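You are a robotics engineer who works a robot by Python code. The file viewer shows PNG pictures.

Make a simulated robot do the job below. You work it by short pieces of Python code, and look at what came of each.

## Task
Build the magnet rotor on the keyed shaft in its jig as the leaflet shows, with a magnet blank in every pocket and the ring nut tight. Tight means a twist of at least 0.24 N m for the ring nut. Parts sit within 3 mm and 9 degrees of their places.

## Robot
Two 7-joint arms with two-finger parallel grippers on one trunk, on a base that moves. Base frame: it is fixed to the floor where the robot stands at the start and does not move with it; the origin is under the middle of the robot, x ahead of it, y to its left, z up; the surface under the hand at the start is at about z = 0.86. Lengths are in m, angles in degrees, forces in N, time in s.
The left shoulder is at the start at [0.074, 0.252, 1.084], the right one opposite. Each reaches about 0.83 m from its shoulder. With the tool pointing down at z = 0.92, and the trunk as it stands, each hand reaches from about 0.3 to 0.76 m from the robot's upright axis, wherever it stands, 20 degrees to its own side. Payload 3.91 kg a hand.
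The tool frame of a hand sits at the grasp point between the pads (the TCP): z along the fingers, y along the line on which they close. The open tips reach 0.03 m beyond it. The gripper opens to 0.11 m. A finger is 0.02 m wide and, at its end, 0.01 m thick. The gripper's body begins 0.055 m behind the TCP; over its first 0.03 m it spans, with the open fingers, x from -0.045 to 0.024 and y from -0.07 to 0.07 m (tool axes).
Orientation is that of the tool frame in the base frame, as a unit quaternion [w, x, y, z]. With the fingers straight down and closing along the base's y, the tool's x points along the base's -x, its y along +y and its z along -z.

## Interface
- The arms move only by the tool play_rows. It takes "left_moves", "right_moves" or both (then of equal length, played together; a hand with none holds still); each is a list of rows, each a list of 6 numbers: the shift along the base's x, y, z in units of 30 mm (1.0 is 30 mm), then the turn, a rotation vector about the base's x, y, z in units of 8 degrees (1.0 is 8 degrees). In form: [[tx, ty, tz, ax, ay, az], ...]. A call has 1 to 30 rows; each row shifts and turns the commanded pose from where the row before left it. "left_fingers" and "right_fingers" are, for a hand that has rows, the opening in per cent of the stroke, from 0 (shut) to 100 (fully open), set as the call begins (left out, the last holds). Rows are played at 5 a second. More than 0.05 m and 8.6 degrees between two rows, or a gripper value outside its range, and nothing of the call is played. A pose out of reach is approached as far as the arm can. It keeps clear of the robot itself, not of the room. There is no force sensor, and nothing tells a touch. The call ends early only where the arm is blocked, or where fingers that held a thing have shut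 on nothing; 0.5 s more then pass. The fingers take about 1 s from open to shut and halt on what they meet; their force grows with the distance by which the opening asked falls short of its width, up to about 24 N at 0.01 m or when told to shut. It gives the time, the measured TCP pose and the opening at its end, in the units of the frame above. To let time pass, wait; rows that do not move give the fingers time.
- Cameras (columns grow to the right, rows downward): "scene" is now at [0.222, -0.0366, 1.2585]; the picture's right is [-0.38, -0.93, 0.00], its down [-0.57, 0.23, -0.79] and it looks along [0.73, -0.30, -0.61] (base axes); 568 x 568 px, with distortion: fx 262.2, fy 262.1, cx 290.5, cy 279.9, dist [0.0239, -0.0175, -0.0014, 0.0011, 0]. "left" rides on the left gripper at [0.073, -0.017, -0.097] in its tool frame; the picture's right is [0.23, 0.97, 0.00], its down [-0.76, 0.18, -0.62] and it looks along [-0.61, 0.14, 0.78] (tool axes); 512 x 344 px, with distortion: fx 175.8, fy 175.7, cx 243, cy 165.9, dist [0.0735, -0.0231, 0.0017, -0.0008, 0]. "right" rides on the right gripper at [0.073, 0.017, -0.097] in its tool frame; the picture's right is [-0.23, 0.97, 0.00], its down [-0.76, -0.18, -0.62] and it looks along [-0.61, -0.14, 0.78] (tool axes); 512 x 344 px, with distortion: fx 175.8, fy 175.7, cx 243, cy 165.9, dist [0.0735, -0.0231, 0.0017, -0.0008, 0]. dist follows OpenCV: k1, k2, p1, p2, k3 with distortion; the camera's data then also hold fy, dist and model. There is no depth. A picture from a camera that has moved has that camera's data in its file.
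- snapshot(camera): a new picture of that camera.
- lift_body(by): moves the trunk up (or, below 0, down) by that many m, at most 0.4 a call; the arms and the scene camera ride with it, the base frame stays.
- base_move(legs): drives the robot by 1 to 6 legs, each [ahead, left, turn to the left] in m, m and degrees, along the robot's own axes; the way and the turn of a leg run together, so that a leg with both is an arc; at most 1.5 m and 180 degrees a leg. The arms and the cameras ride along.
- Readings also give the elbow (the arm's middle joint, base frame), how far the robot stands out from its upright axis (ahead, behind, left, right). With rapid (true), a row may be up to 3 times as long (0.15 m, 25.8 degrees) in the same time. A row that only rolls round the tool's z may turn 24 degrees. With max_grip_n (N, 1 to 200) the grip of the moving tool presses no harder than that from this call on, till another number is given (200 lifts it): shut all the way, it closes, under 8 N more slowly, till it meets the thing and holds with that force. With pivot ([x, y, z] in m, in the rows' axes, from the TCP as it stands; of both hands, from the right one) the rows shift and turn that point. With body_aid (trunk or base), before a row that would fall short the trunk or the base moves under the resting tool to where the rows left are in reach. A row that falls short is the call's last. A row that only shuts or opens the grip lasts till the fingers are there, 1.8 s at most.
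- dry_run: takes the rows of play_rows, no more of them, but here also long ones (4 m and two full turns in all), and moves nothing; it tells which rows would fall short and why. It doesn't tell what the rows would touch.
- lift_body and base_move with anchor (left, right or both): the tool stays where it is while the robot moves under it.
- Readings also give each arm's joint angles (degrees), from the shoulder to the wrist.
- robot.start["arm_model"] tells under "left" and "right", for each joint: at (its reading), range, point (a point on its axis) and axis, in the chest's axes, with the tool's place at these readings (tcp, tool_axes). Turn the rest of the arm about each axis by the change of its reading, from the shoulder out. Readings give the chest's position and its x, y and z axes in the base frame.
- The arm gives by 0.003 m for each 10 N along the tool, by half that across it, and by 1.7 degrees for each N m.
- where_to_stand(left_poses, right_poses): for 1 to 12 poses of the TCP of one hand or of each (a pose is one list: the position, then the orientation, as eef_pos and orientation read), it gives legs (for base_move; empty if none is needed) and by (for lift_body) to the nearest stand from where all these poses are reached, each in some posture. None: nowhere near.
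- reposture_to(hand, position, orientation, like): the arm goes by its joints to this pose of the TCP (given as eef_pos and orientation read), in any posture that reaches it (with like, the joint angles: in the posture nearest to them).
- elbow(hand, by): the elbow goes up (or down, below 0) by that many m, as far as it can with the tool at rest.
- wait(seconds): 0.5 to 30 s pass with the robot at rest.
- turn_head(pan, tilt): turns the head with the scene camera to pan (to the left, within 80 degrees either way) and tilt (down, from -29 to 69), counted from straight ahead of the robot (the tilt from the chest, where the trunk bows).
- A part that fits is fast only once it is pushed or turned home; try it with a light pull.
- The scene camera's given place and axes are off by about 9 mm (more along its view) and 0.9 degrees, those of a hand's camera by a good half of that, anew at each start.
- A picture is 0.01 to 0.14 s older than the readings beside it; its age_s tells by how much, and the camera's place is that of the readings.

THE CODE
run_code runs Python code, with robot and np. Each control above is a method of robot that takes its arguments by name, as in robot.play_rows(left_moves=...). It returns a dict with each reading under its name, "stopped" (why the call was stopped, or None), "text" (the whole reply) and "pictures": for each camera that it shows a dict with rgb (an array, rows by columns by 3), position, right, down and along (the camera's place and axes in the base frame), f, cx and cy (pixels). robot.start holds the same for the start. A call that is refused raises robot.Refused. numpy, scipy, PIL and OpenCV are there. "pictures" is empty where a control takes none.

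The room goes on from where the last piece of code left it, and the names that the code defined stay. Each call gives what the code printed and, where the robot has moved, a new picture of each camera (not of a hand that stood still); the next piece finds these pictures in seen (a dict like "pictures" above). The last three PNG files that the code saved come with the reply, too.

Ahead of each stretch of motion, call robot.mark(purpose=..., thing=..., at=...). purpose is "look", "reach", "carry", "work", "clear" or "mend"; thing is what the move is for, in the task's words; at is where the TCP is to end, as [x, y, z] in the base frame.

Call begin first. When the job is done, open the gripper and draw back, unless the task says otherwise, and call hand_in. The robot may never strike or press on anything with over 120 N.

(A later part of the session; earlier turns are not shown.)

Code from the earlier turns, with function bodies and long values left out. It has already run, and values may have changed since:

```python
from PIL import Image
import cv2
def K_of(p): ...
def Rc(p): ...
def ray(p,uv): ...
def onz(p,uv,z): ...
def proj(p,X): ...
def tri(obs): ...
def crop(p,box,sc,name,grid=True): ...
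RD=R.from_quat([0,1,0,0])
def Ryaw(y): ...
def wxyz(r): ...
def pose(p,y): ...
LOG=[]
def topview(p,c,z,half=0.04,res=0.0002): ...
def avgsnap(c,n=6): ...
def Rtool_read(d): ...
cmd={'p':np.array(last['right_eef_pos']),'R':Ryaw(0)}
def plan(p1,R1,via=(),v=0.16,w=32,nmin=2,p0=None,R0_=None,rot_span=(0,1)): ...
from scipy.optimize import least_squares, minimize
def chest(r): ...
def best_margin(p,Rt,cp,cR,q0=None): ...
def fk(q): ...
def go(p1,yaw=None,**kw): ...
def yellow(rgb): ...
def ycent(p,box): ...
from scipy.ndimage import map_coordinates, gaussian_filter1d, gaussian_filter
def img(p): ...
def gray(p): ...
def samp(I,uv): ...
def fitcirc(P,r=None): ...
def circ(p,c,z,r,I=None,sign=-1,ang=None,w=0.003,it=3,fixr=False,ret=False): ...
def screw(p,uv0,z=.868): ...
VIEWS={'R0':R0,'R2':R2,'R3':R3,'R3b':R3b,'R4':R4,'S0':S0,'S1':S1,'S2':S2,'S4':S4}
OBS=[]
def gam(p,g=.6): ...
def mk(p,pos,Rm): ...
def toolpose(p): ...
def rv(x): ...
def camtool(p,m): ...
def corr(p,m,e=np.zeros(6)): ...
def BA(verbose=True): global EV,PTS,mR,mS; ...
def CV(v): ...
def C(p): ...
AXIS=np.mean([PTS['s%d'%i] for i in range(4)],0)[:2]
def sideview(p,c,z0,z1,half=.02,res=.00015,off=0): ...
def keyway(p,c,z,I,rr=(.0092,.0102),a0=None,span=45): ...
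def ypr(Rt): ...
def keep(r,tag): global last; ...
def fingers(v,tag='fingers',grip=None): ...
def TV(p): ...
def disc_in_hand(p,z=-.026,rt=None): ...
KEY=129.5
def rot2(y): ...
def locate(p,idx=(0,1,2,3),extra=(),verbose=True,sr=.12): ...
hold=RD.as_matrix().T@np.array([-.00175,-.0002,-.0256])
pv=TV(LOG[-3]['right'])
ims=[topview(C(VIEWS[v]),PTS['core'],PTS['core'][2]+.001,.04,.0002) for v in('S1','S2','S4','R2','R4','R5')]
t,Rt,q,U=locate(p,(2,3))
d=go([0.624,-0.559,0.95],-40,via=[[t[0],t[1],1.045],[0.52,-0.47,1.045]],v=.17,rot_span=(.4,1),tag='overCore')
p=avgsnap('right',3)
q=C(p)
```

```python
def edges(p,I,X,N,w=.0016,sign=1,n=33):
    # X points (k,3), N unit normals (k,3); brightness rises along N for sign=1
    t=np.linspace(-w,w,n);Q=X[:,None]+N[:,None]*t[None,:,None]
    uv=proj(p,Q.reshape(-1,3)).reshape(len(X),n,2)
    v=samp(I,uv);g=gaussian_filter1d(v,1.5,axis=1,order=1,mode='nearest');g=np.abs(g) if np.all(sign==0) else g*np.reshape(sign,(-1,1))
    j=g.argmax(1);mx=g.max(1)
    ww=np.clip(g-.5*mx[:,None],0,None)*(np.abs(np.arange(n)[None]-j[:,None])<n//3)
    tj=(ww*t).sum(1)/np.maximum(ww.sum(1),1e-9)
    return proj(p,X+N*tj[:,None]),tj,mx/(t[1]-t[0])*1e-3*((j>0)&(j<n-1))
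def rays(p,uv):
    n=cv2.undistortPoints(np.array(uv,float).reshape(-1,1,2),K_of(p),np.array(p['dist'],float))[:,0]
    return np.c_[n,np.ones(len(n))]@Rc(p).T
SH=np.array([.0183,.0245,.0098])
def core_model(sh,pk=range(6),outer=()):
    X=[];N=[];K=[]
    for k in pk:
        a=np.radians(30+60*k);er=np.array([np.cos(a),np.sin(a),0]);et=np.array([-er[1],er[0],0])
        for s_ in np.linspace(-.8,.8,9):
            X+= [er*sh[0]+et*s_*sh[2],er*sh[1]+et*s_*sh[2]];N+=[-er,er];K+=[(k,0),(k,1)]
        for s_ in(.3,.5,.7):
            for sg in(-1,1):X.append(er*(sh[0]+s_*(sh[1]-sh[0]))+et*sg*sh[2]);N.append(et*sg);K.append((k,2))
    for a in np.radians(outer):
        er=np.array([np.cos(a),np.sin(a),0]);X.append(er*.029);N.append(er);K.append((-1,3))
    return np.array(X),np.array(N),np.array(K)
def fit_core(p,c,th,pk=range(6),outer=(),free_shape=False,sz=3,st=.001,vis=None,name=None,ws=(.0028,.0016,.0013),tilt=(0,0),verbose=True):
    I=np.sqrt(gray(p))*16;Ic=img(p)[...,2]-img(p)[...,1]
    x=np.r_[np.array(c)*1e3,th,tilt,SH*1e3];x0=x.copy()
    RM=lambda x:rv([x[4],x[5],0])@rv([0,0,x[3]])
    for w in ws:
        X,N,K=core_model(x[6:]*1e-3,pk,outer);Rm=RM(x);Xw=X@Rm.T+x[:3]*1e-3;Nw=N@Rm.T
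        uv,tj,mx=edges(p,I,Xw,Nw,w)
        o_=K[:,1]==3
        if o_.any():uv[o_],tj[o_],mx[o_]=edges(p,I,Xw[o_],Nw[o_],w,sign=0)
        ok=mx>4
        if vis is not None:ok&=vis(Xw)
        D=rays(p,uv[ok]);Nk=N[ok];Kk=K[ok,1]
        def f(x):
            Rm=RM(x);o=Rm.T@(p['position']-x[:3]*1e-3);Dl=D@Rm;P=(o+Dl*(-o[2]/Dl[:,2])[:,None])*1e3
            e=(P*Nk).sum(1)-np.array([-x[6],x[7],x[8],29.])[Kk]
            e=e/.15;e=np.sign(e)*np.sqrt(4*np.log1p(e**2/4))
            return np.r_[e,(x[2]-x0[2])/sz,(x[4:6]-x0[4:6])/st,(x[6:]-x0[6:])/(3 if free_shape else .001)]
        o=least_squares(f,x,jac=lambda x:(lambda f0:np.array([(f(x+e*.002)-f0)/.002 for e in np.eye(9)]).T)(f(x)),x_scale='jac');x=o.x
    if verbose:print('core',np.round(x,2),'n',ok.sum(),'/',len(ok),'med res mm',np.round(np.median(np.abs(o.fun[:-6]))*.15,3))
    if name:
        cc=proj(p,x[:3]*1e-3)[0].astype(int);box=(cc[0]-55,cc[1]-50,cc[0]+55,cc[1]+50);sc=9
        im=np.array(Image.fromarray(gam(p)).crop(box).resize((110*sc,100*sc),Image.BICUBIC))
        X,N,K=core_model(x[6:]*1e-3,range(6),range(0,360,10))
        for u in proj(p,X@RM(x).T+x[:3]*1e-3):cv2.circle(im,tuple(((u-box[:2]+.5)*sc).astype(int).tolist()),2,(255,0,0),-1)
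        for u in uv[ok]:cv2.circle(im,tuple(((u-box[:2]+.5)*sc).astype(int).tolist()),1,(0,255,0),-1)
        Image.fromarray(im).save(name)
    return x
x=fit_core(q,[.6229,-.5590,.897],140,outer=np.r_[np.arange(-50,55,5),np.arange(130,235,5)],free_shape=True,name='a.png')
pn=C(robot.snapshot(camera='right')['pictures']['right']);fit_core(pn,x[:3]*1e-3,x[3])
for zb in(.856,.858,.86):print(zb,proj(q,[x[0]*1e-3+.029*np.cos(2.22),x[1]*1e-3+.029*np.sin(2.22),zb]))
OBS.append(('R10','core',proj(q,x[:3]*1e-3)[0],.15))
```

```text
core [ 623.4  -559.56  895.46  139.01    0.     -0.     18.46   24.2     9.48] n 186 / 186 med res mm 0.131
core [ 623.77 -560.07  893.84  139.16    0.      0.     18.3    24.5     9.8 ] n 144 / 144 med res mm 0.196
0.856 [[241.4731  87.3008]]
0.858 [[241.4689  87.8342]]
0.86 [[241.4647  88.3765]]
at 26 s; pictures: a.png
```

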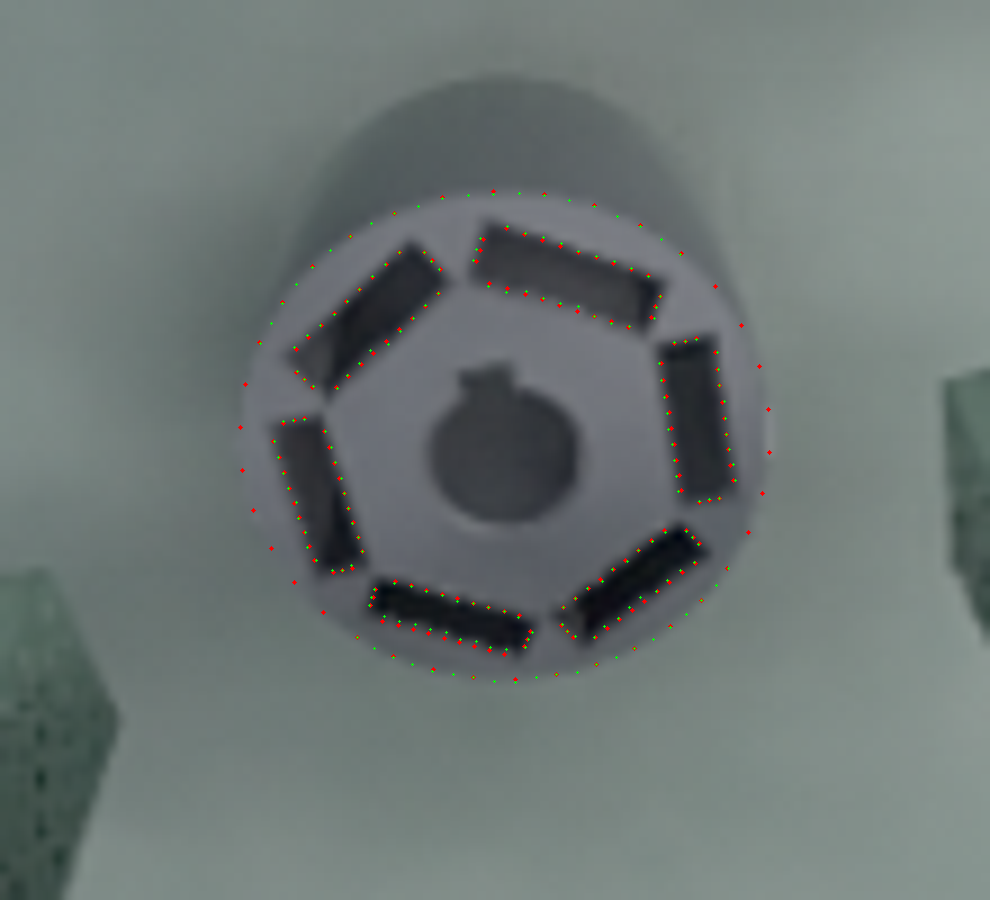

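```python
SH=x[6:]*1e-3
cmd['p']=toolpose(p)[0]
d=go([x[0]*1e-3,x[1]*1e-3,0.9035],-40.8,v=.07,tag='atCore')
xc=fit_core(TV(d['right']),[0,0,-.008],180,name='a.png')
if np.abs(xc[:2]).max()<3:
    d=fingers(0,'gripCore')
    xc=fit_core(TV(avgsnap('right',3)),[0,0,-.008],180,outer=np.r_[np.arange(-50,55,5),np.arange(130,235,5)],free_shape=True,name='a.png')
```

```text
cam-derived tcp [ 0.6247 -0.5608  0.9048] err mm [ 1.3 -1.2  1.3] yaw,tilt [-40.66   0.01   0.04]
atCore 5 rows t 27.2 pos [ 0.6252 -0.5595  0.9042] err mm [1.8 0.1 0.7] q [0.    0.348 0.937 0.   ] gap 0.0864 j [107.9, 59.9, -85.5, 46.3, -91.1, 85.3, -153.1] stopped None
core [ -0.12  -0.8   -9.83 179.69   0.     0.    18.46  24.2    9.48] n 144 / 144 med res mm 0.202
  cam-derived tcp [ 0.6245 -0.561   0.9047] err mm [ 1.1 -1.4  1.2] yaw,tilt [-40.69   0.02   0.01]
gripCore t 28.3 [ 0.6251 -0.5596  0.904 ] [0.    0.348 0.937 0.   ] gap 0.0572 None
core [ -0.24  -0.33  -9.07 179.89   0.    -0.    18.54  24.05   9.45] n 186 / 186 med res mm 0.177
at 28 s; pictures: scene, right, a.png
```

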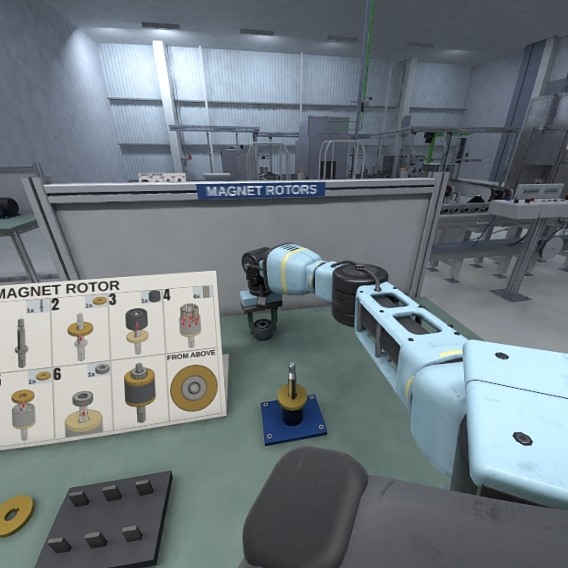

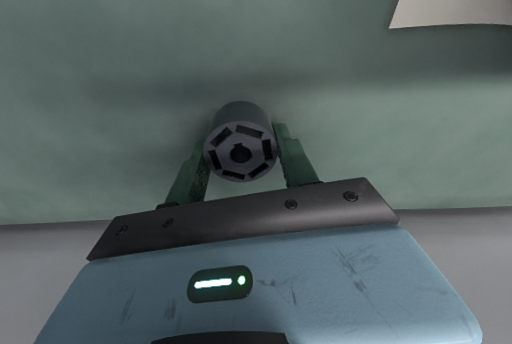

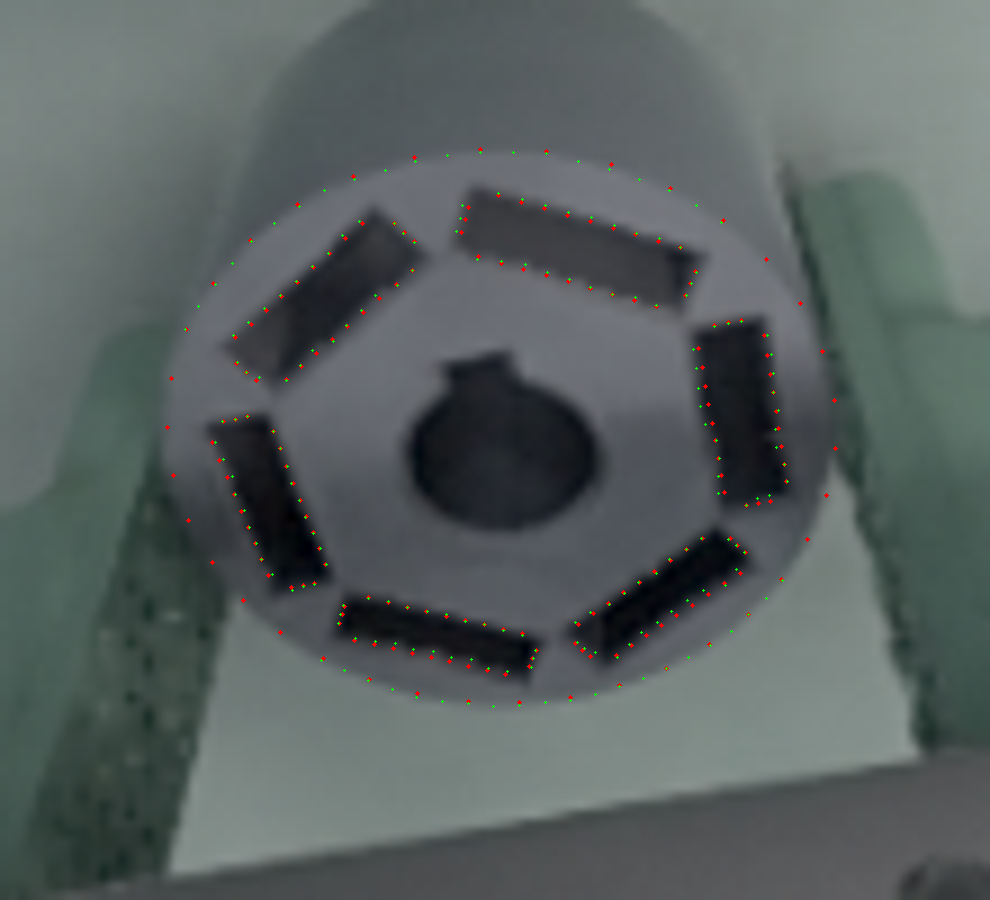

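```python
yaw=KEY-179.9;tgt=AXIS+[.0002,0]-rot2(yaw)@(xc[:2]*1e-3)
cmd['p']=(d['t_']+d['pos'])/2;cmd['R']=Ryaw(-40.7)
robot.mark(purpose="carry",thing="the rotor core onto the keyed shaft",at=[float(tgt[0]),float(tgt[1]),0.9745])
d=go([*tgt,1.059],yaw,via=[[cmd['p'][0],cmd['p'][1],0.96],[0.50,-0.44,1.065]],v=.15,rot_span=(.1,.9),tag='coreOver')
p=avgsnap('right',3);t,Rt,q,U=locate(p,(2,3))
xc=fit_core(TV(p),[0,0,-.009],180,outer=np.r_[np.arange(-50,55,5),np.arange(130,235,5)],free_shape=True,st=3)
hold=RD.as_matrix().T@(xc[:3]*1e-3-[0,0,.04])
print('core bottom - axis',((t+Rt@hold)-np.r_[AXIS,1.002])*1e3)
crop(p,(160,30,330,200),6,'a.png');crop(d['scene'],(240,300,350,410),8,'b.png')
```

```text
cam-derived tcp [ 0.4155 -0.3557  1.0584] err mm [ 0.3 -2.1 -0.6] yaw,tilt [-50.4    0.09   0.13]
coreOver 16 rows t 31.9 pos [ 0.4157 -0.3523  1.0582] err mm [ 0.5  1.2 -0.8] q [-0.001  0.427  0.904  0.   ] gap 0.0572 j [120.0, 90.1, -73.1, 127.6, -76.8, 106.3, -90.2] stopped None
located [ 0.4161 -0.3538  1.0585] [-50.37   0.08   0.17] e [ 0.61  1.9   0.07  0.04 -0.01  0.02] n 2 res 0.02
core [  0.28  -0.57  -9.54 179.8    0.09  -0.67  18.39  24.31   9.62] n 186 / 186 med res mm 0.116
core bottom - axis [ 1.1823 -0.6271  6.9288]
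at 32 s; pictures: scene, right, a.png, b.png
```

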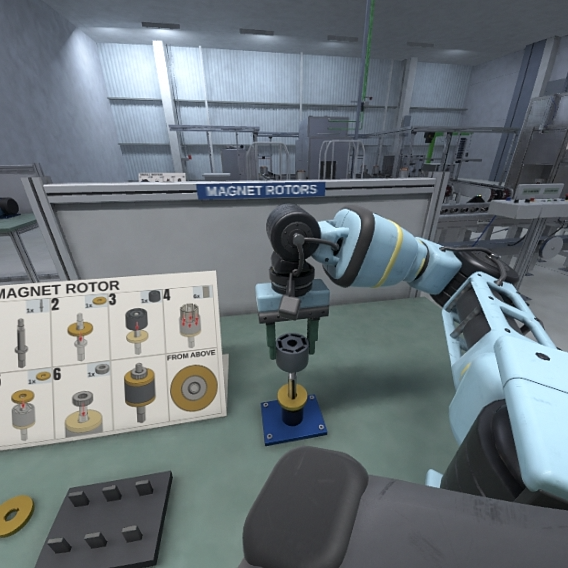

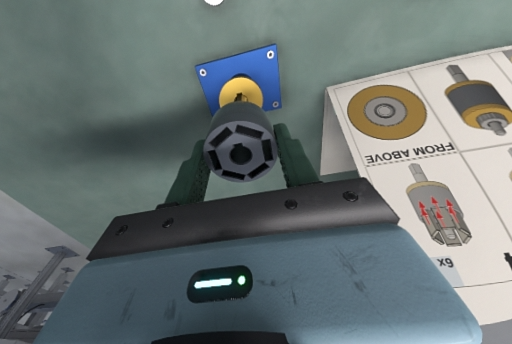

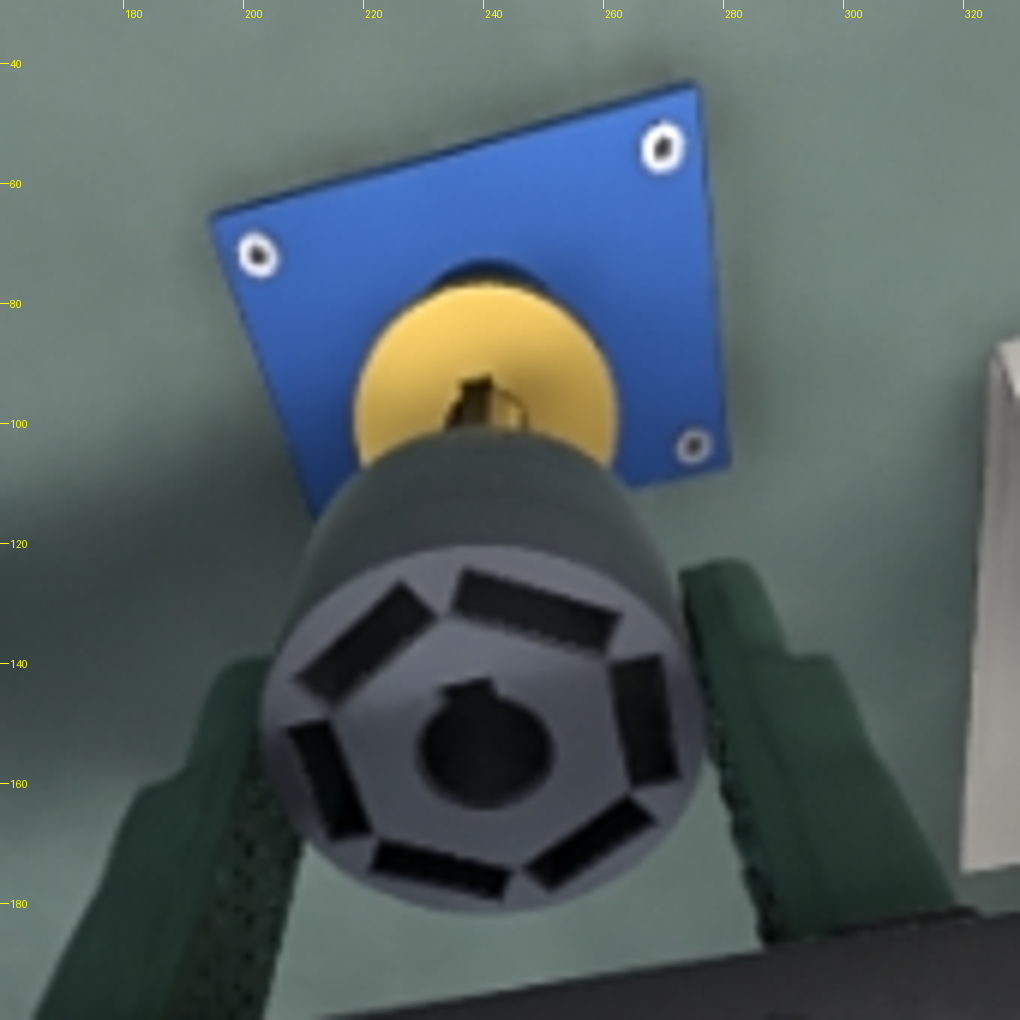

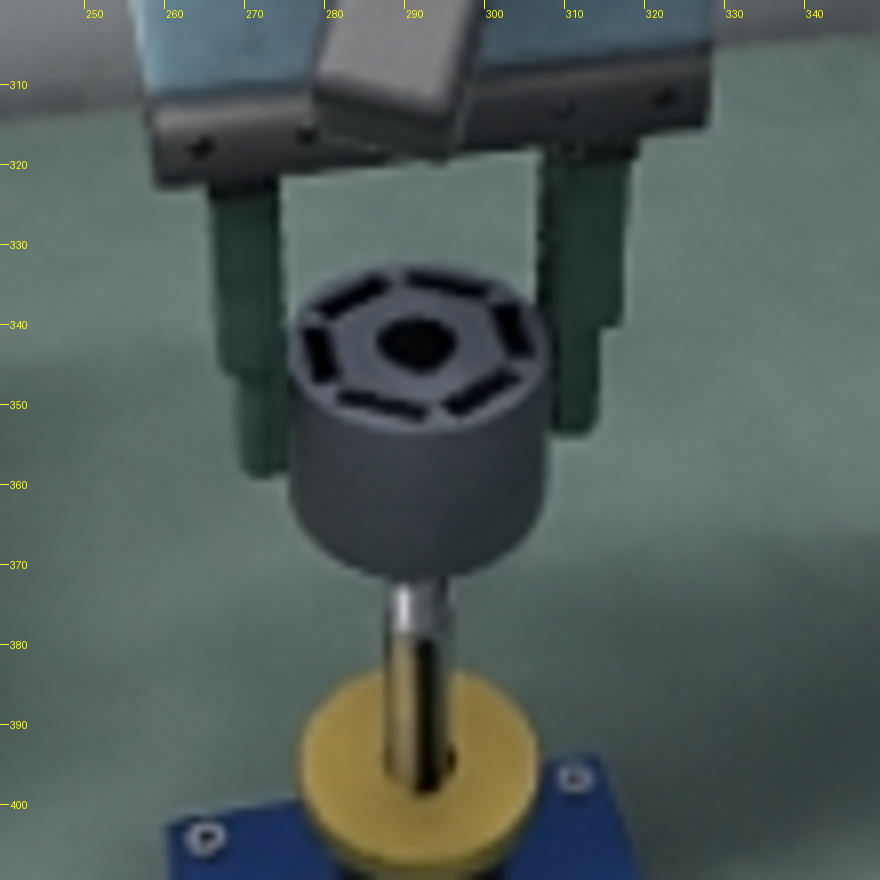

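```python
t,Rt,q,U=locate(p,(0,2,3));VIEWS['R11']=p
for i,u in zip((0,2,3),U):OBS.append(('R11','s%d'%i,u,.15))
SH=xc[6:]*1e-3
cmd['p']=t.copy();tg=t[:2]+[-.0007,.0005]
d=go([*tg,1.0145],via=[[*tg,1.053]],v=.035,tag='coreKey')
p=avgsnap('right',2);t,Rt,q,U=locate(p,(0,2,3))
xc=fit_core(TV(p),[0,0,-.009],180,outer=np.r_[np.arange(-50,55,5),np.arange(130,235,5)],free_shape=True,st=3)
print('core bottom - axis',((t+Rt@hold)-np.r_[AXIS,.9255])*1e3)
crop(p,(160,30,330,200),6,'a.png')
```

```text
located [ 0.416  -0.3538  1.0586] [-50.41   0.07   0.16] e [ 0.55  1.89  0.2   0.04 -0.02 -0.02] n 3 res 0.07
  cam-derived tcp [ 0.415  -0.354   1.0152] err mm [-0.4 -0.7  0.7] yaw,tilt [-50.36   0.01   0.04]
coreKey 8 rows t 33.9 pos [ 0.4149 -0.352   1.0152] err mm [-0.4  1.3  0.7] q [0.    0.426 0.905 0.   ] gap 0.0572 j [114.8, 92.3, -76.5, 130.3, -81.9, 99.3, -91.0] stopped None
located [ 0.4148 -0.353   1.0147] [-50.41   0.01   0.06] e [-0.2   1.04 -0.54  0.02  0.01 -0.04] n 3 res 0.08
core [  0.22  -0.55  -9.42 179.82  -0.11  -0.46  18.39  24.37   9.59] n 186 / 186 med res mm 0.105
core bottom - axis [-0.0912  0.0811 39.6676]
at 34 s; pictures: scene, right, a.png
```

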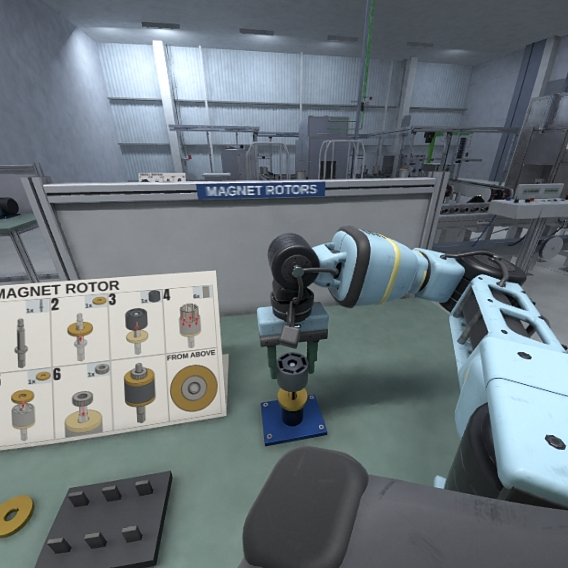

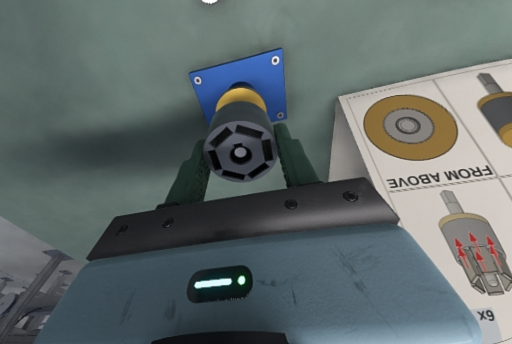

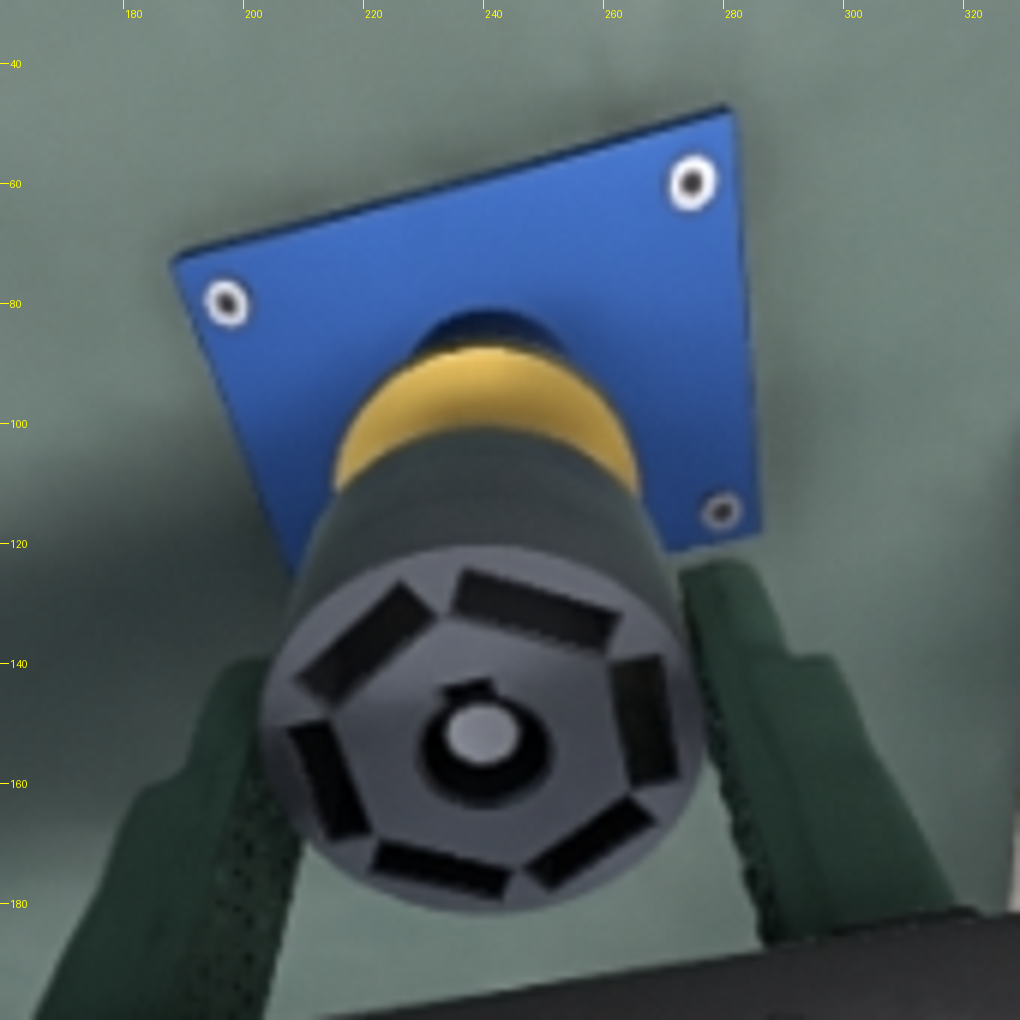

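```python
VIEWS['R12']=p
for i,u in zip((0,2,3),U):OBS.append(('R12','s%d'%i,u,.15))
cmd['p']=t.copy()
d=go([t[0]+.0003,t[1]-.0001,0.9732],v=.035,tag='coreDown')
p=avgsnap('right',2);t,Rt,q,U=locate(p,(2,3))
xc=fit_core(TV(p),[0,0,-.009],180,pk=(0,1,4,5),outer=np.r_[np.arange(130,235,5)],st=3)
print('core bottom - axis',((t+Rt@hold)-np.r_[AXIS,.9255])*1e3)
crop(p,(160,50,330,220),6,'a.png');crop(d['scene'],(240,330,350,440),8,'b.png')
```

```text
cam-derived tcp [ 0.4147 -0.3536  0.975 ] err mm [-0.3 -0.6  1.8] yaw,tilt [-50.35   0.16  -0.17]
coreDown 8 rows t 35.7 pos [ 0.4146 -0.3526  0.9739] err mm [-0.5  0.5  0.7] q [-0.001  0.425  0.905 -0.003] gap 0.0572 j [109.8, 92.9, -79.9, 131.1, -87.3, 93.0, -91.3] stopped None
located [ 0.4158 -0.3529  0.9742] [-50.33   0.14  -0.16] e [ 1.03  0.73 -0.82  0.01 -0.02  0.02] n 2 res 0.03
core [  0.36  -0.59  -9.76 179.92  -0.09  -0.86  18.39  24.31   9.62] n 117 / 117 med res mm 0.167
core bottom - axis [ 0.7901 -0.0646 -0.8551]
at 36 s; pictures: scene, right, a.png, b.png
```

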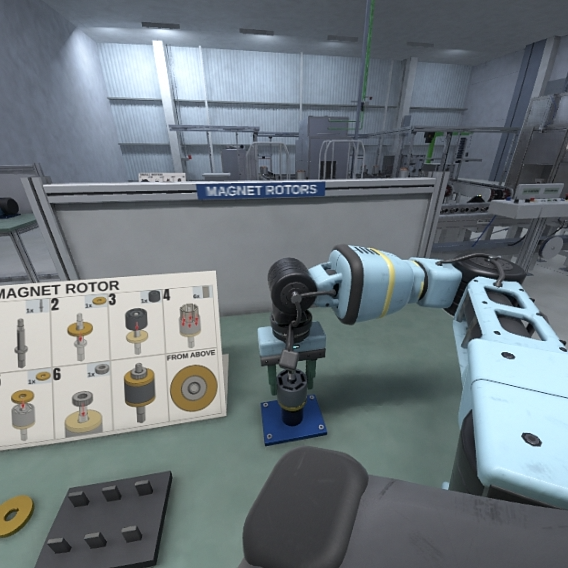

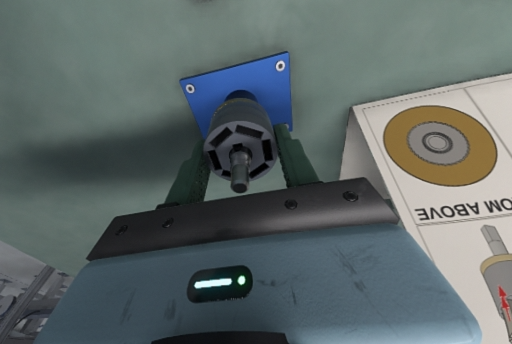

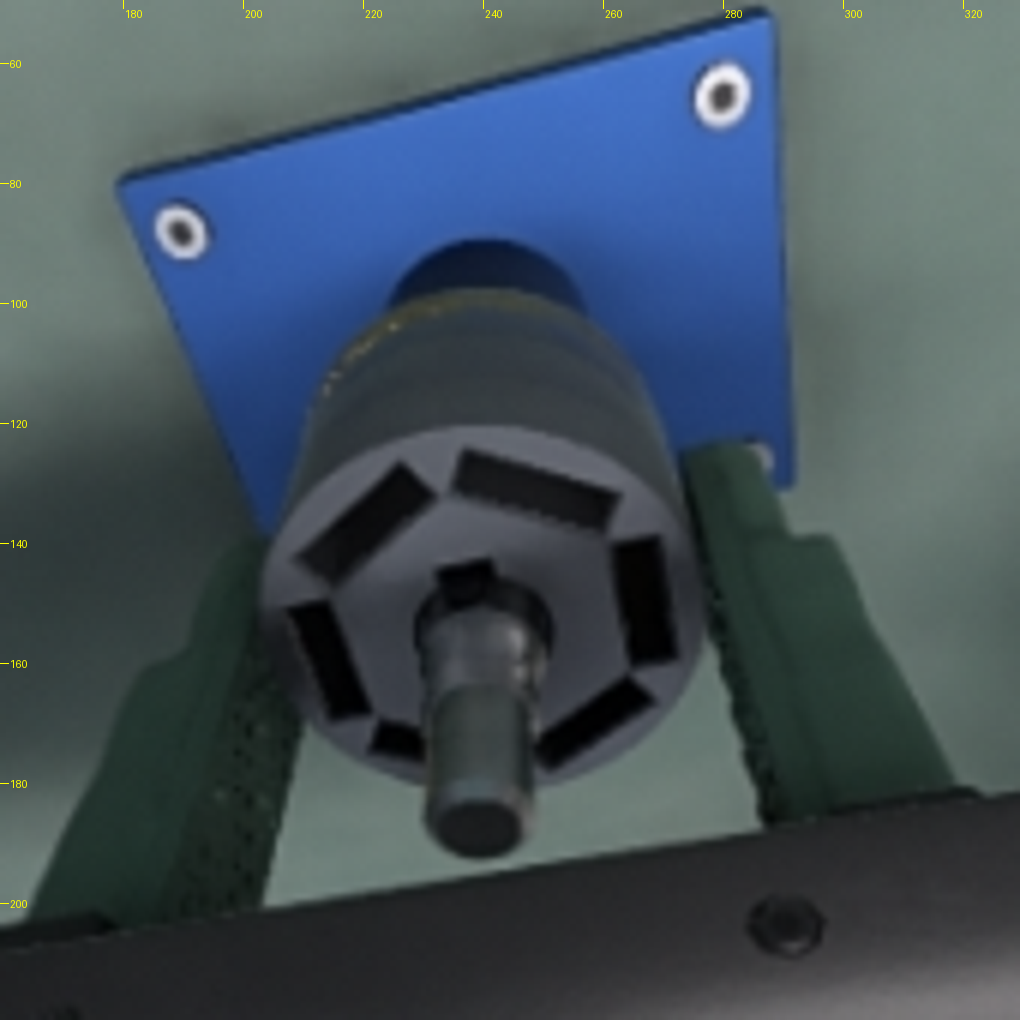

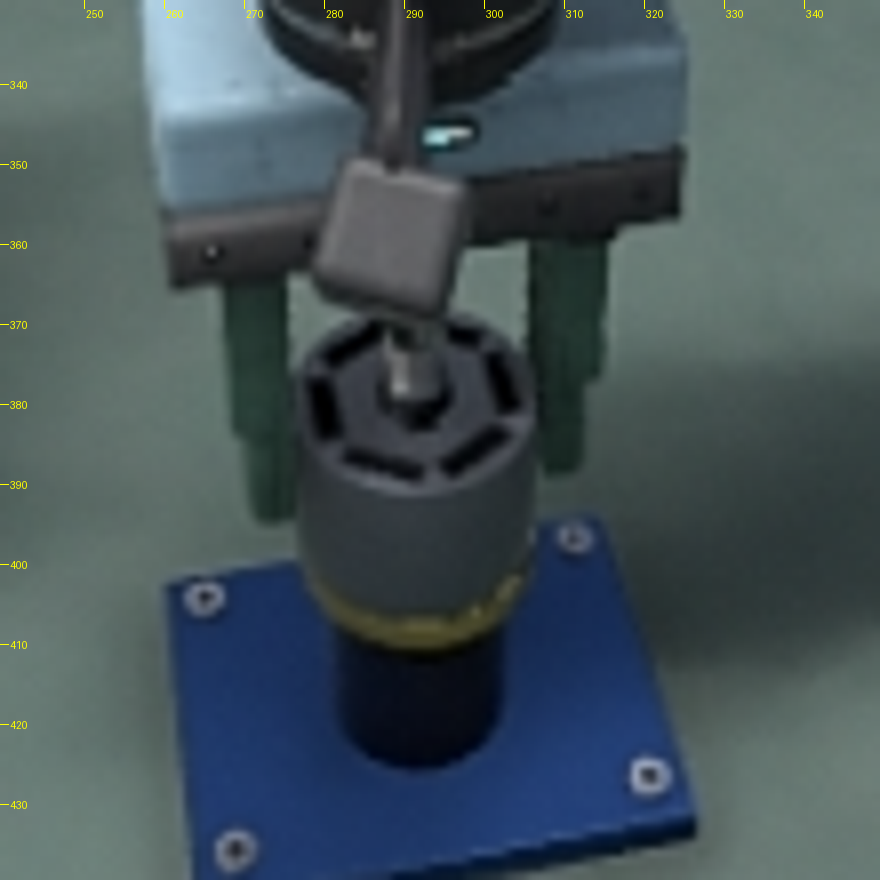

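```python
robot.mark(purpose="clear",thing="the rotor core",at=[0.416,-0.353,1.05])
d=fingers(68,'relCore')
p=avgsnap('right',2);t,Rt,q,U=locate(p,(2,3));cmd['p']=t.copy()
XC=fit_core(q,[*AXIS,.9646],KEY,pk=(0,1,4,5),outer=np.r_[np.arange(130,235,5)]-180,st=.5)
mg={'S2':[(142.3,461.3),(105,467.7),(68,473.8),(127,511),(85,518),(43.3,525)],'R2':[(243.7,120.5),(260.7,133),(275.3,144),(262.2,97.5),(279.8,112),(295.7,125)],'S0':[(268.3,321.7),(247.5,312.7),(228.3,304.3),(249.5,343.7),(228,334),(208.3,324.5)]}
MG=[]
for i in range(6):
    X,e=tri([(CV(v),mg[v][i]) for v in mg]);MG.append(X);print(X,e)
MG=np.array(MG)
ims=[topview(CV(v),MG.mean(0),MG[:,2].mean(),.085,.0003) for v in('S0','S2','S4','R2')]
Image.fromarray(np.clip(np.vstack([np.hstack(ims[:2]),np.hstack(ims[2:])])*1.5,0,255).astype(np.uint8)).save('a.png')
print('tray corner',tri([(CV('S2'),(172.3,451.5)),(CV('R2'),(225.3,114)),(CV('S0'),(290,329))]))
```

```text
cam-derived tcp [ 0.4144 -0.3533  0.9737] err mm [-0.7 -0.2  0.5] yaw,tilt [-50.38  -0.24   0.  ]
relCore t 36.4 [ 0.4148 -0.3516  0.9744] [0.003 0.425 0.905 0.001] gap 0.0743 None
located [ 0.4153 -0.3521  0.9731] [-50.35  -0.25   0.01] e [ 0.93  1.15 -0.61  0.01 -0.01  0.03] n 2 res 0.02
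core [ 415.37 -354.44  964.59  129.65    0.06   -0.27   18.39   24.31    9.62] n 117 / 117 med res mm 0.114
[ 0.5392 -0.1239  0.9085] [array([-0.4,  0.4]), array([-0.5, -0.1]), array([-0.2, -0.1])]
[ 0.5728 -0.0952  0.9101] [array([-0.1,  0.1]), array([-0.1, -0. ]), array([-0.1, -0. ])]
[ 0.6053 -0.0677  0.9116] [array([ 0.2, -0.4]), array([0.6, 0.1]), array([0.5, 0.2])]
[ 0.5051 -0.081   0.9072] [array([ 0. , -0.1]), array([-0., -0.]), array([-0. ,  0.1])]
[ 0.5393 -0.0526  0.9068] [array([0.2, 0.5]), array([-0. ,  0.1]), array([-0. , -0.3])]
[ 0.5731 -0.0243  0.9069] [array([ 0.3, -0.1]), array([-0.,  0.]), array([-0.2, -0. ])]
tray corner (array([ 0.5264, -0.1589,  0.8892]), [array([0.9, 0.6]), array([-0.4,  0.2]), array([-0.8, -0.5])])
at 36 s; pictures: scene, right, a.png
```

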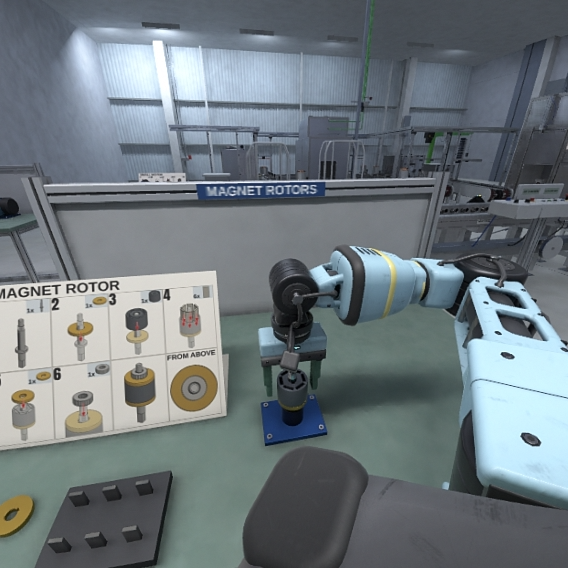

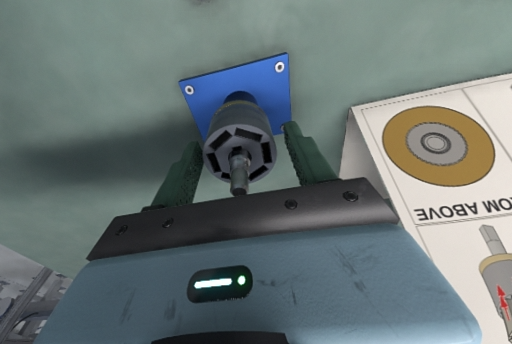

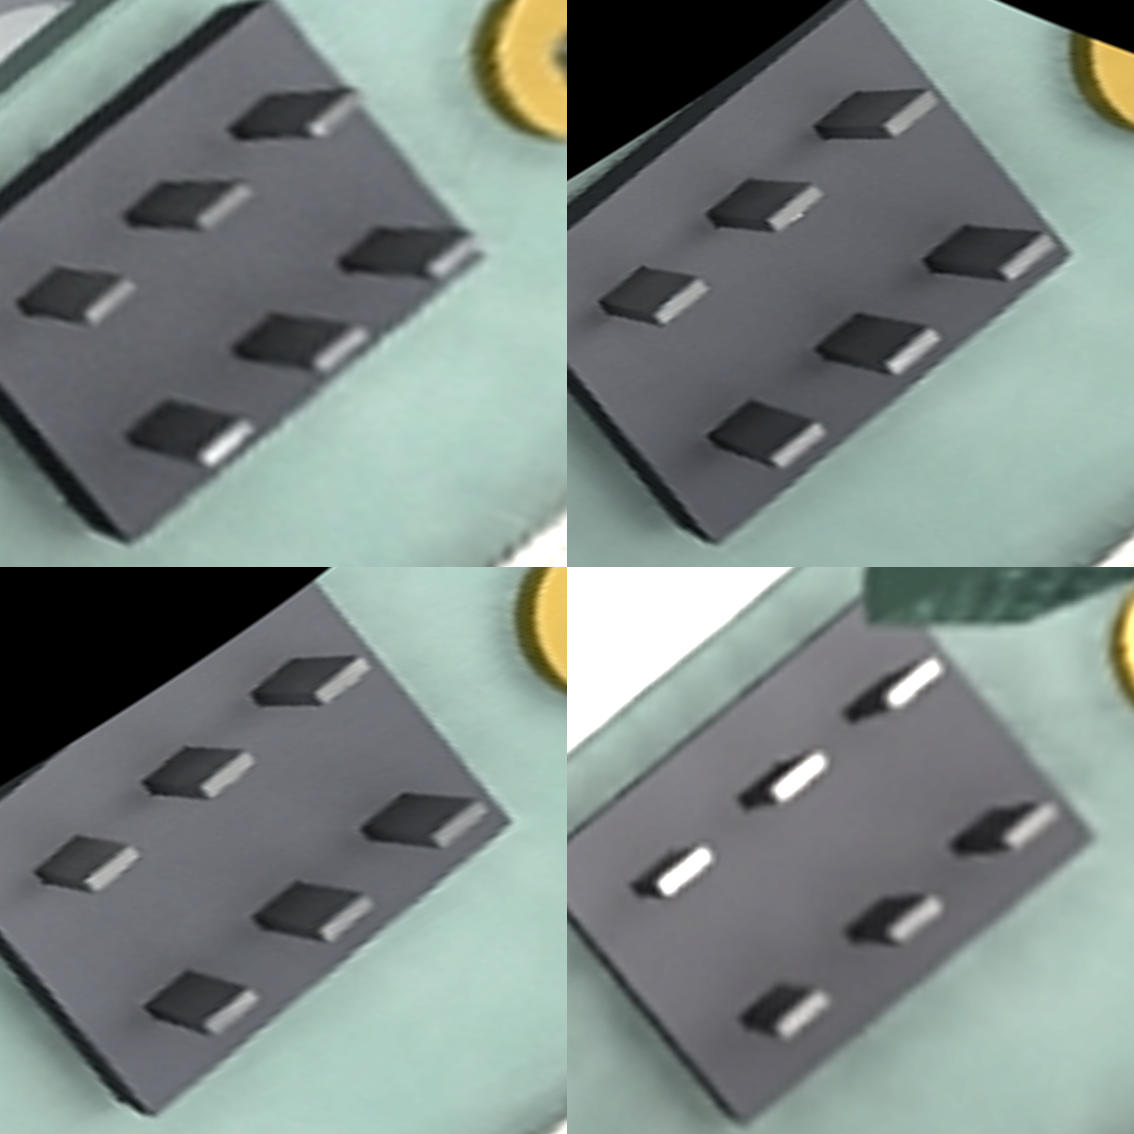

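```python
m=MG[3]
robot.mark(purpose="reach",thing="magnet blank 1",at=[float(m[0]),float(m[1]),0.926])
# leave the core with the fingers as they are, then narrow them on the way
def go2(p1,yaw,via,fingers,zfree,tag,**kw):
    R1=Ryaw(yaw);rows=plan(np.array(p1,float),R1,via,**kw)
    t=robot.dry_run(right_moves=rows)['text']
    if 'every row is in reach' not in t: raise RuntimeError(t)
    z=cmd['p'][2]+np.cumsum(np.array(rows)[:,2])*.03;k=int(np.argmax(z>zfree))+1
    r=robot.play_rows(right_moves=rows[:k]);assert r['stopped'] is None
    r=robot.play_rows(right_moves=rows[k:],right_fingers=fingers)
    cmd['p']=np.array(p1,float);cmd['R']=R1;d=keep(r,tag);print(tag,r['t'],d['pos'],d['j'],r['stopped']);return d
d=go([m[0],m[1],0.962],-50.4,via=[[t[0],t[1],1.055],[m[0]-.012,m[1]-.035,1.03]],v=.18,tag='overM1')
p=avgsnap('right',3);q=C(p);VIEWS['R13']=p
crop(gam(p,.8),(190,70,370,220),6,'a.png')
Image.fromarray(np.clip(topview(q,m,.907,.03,.0001)*1.3,0,255).astype(np.uint8)).save('b.png')
```

```text
cam-derived tcp [ 0.5039 -0.0829  0.9639] err mm [-1.1 -1.9  1.9] yaw,tilt [-50.37  -0.28  -0.03]
overM1 14 rows t 39.6 pos [ 0.5045 -0.0814  0.963 ] err mm [-0.6 -0.4  1. ] q [0.003 0.425 0.905 0.001] gap 0.0743 j [111.0, 40.3, -82.6, 119.7, -91.5, 95.5, -50.6] stopped None
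at 40 s; pictures: scene, right, a.png, b.png
```

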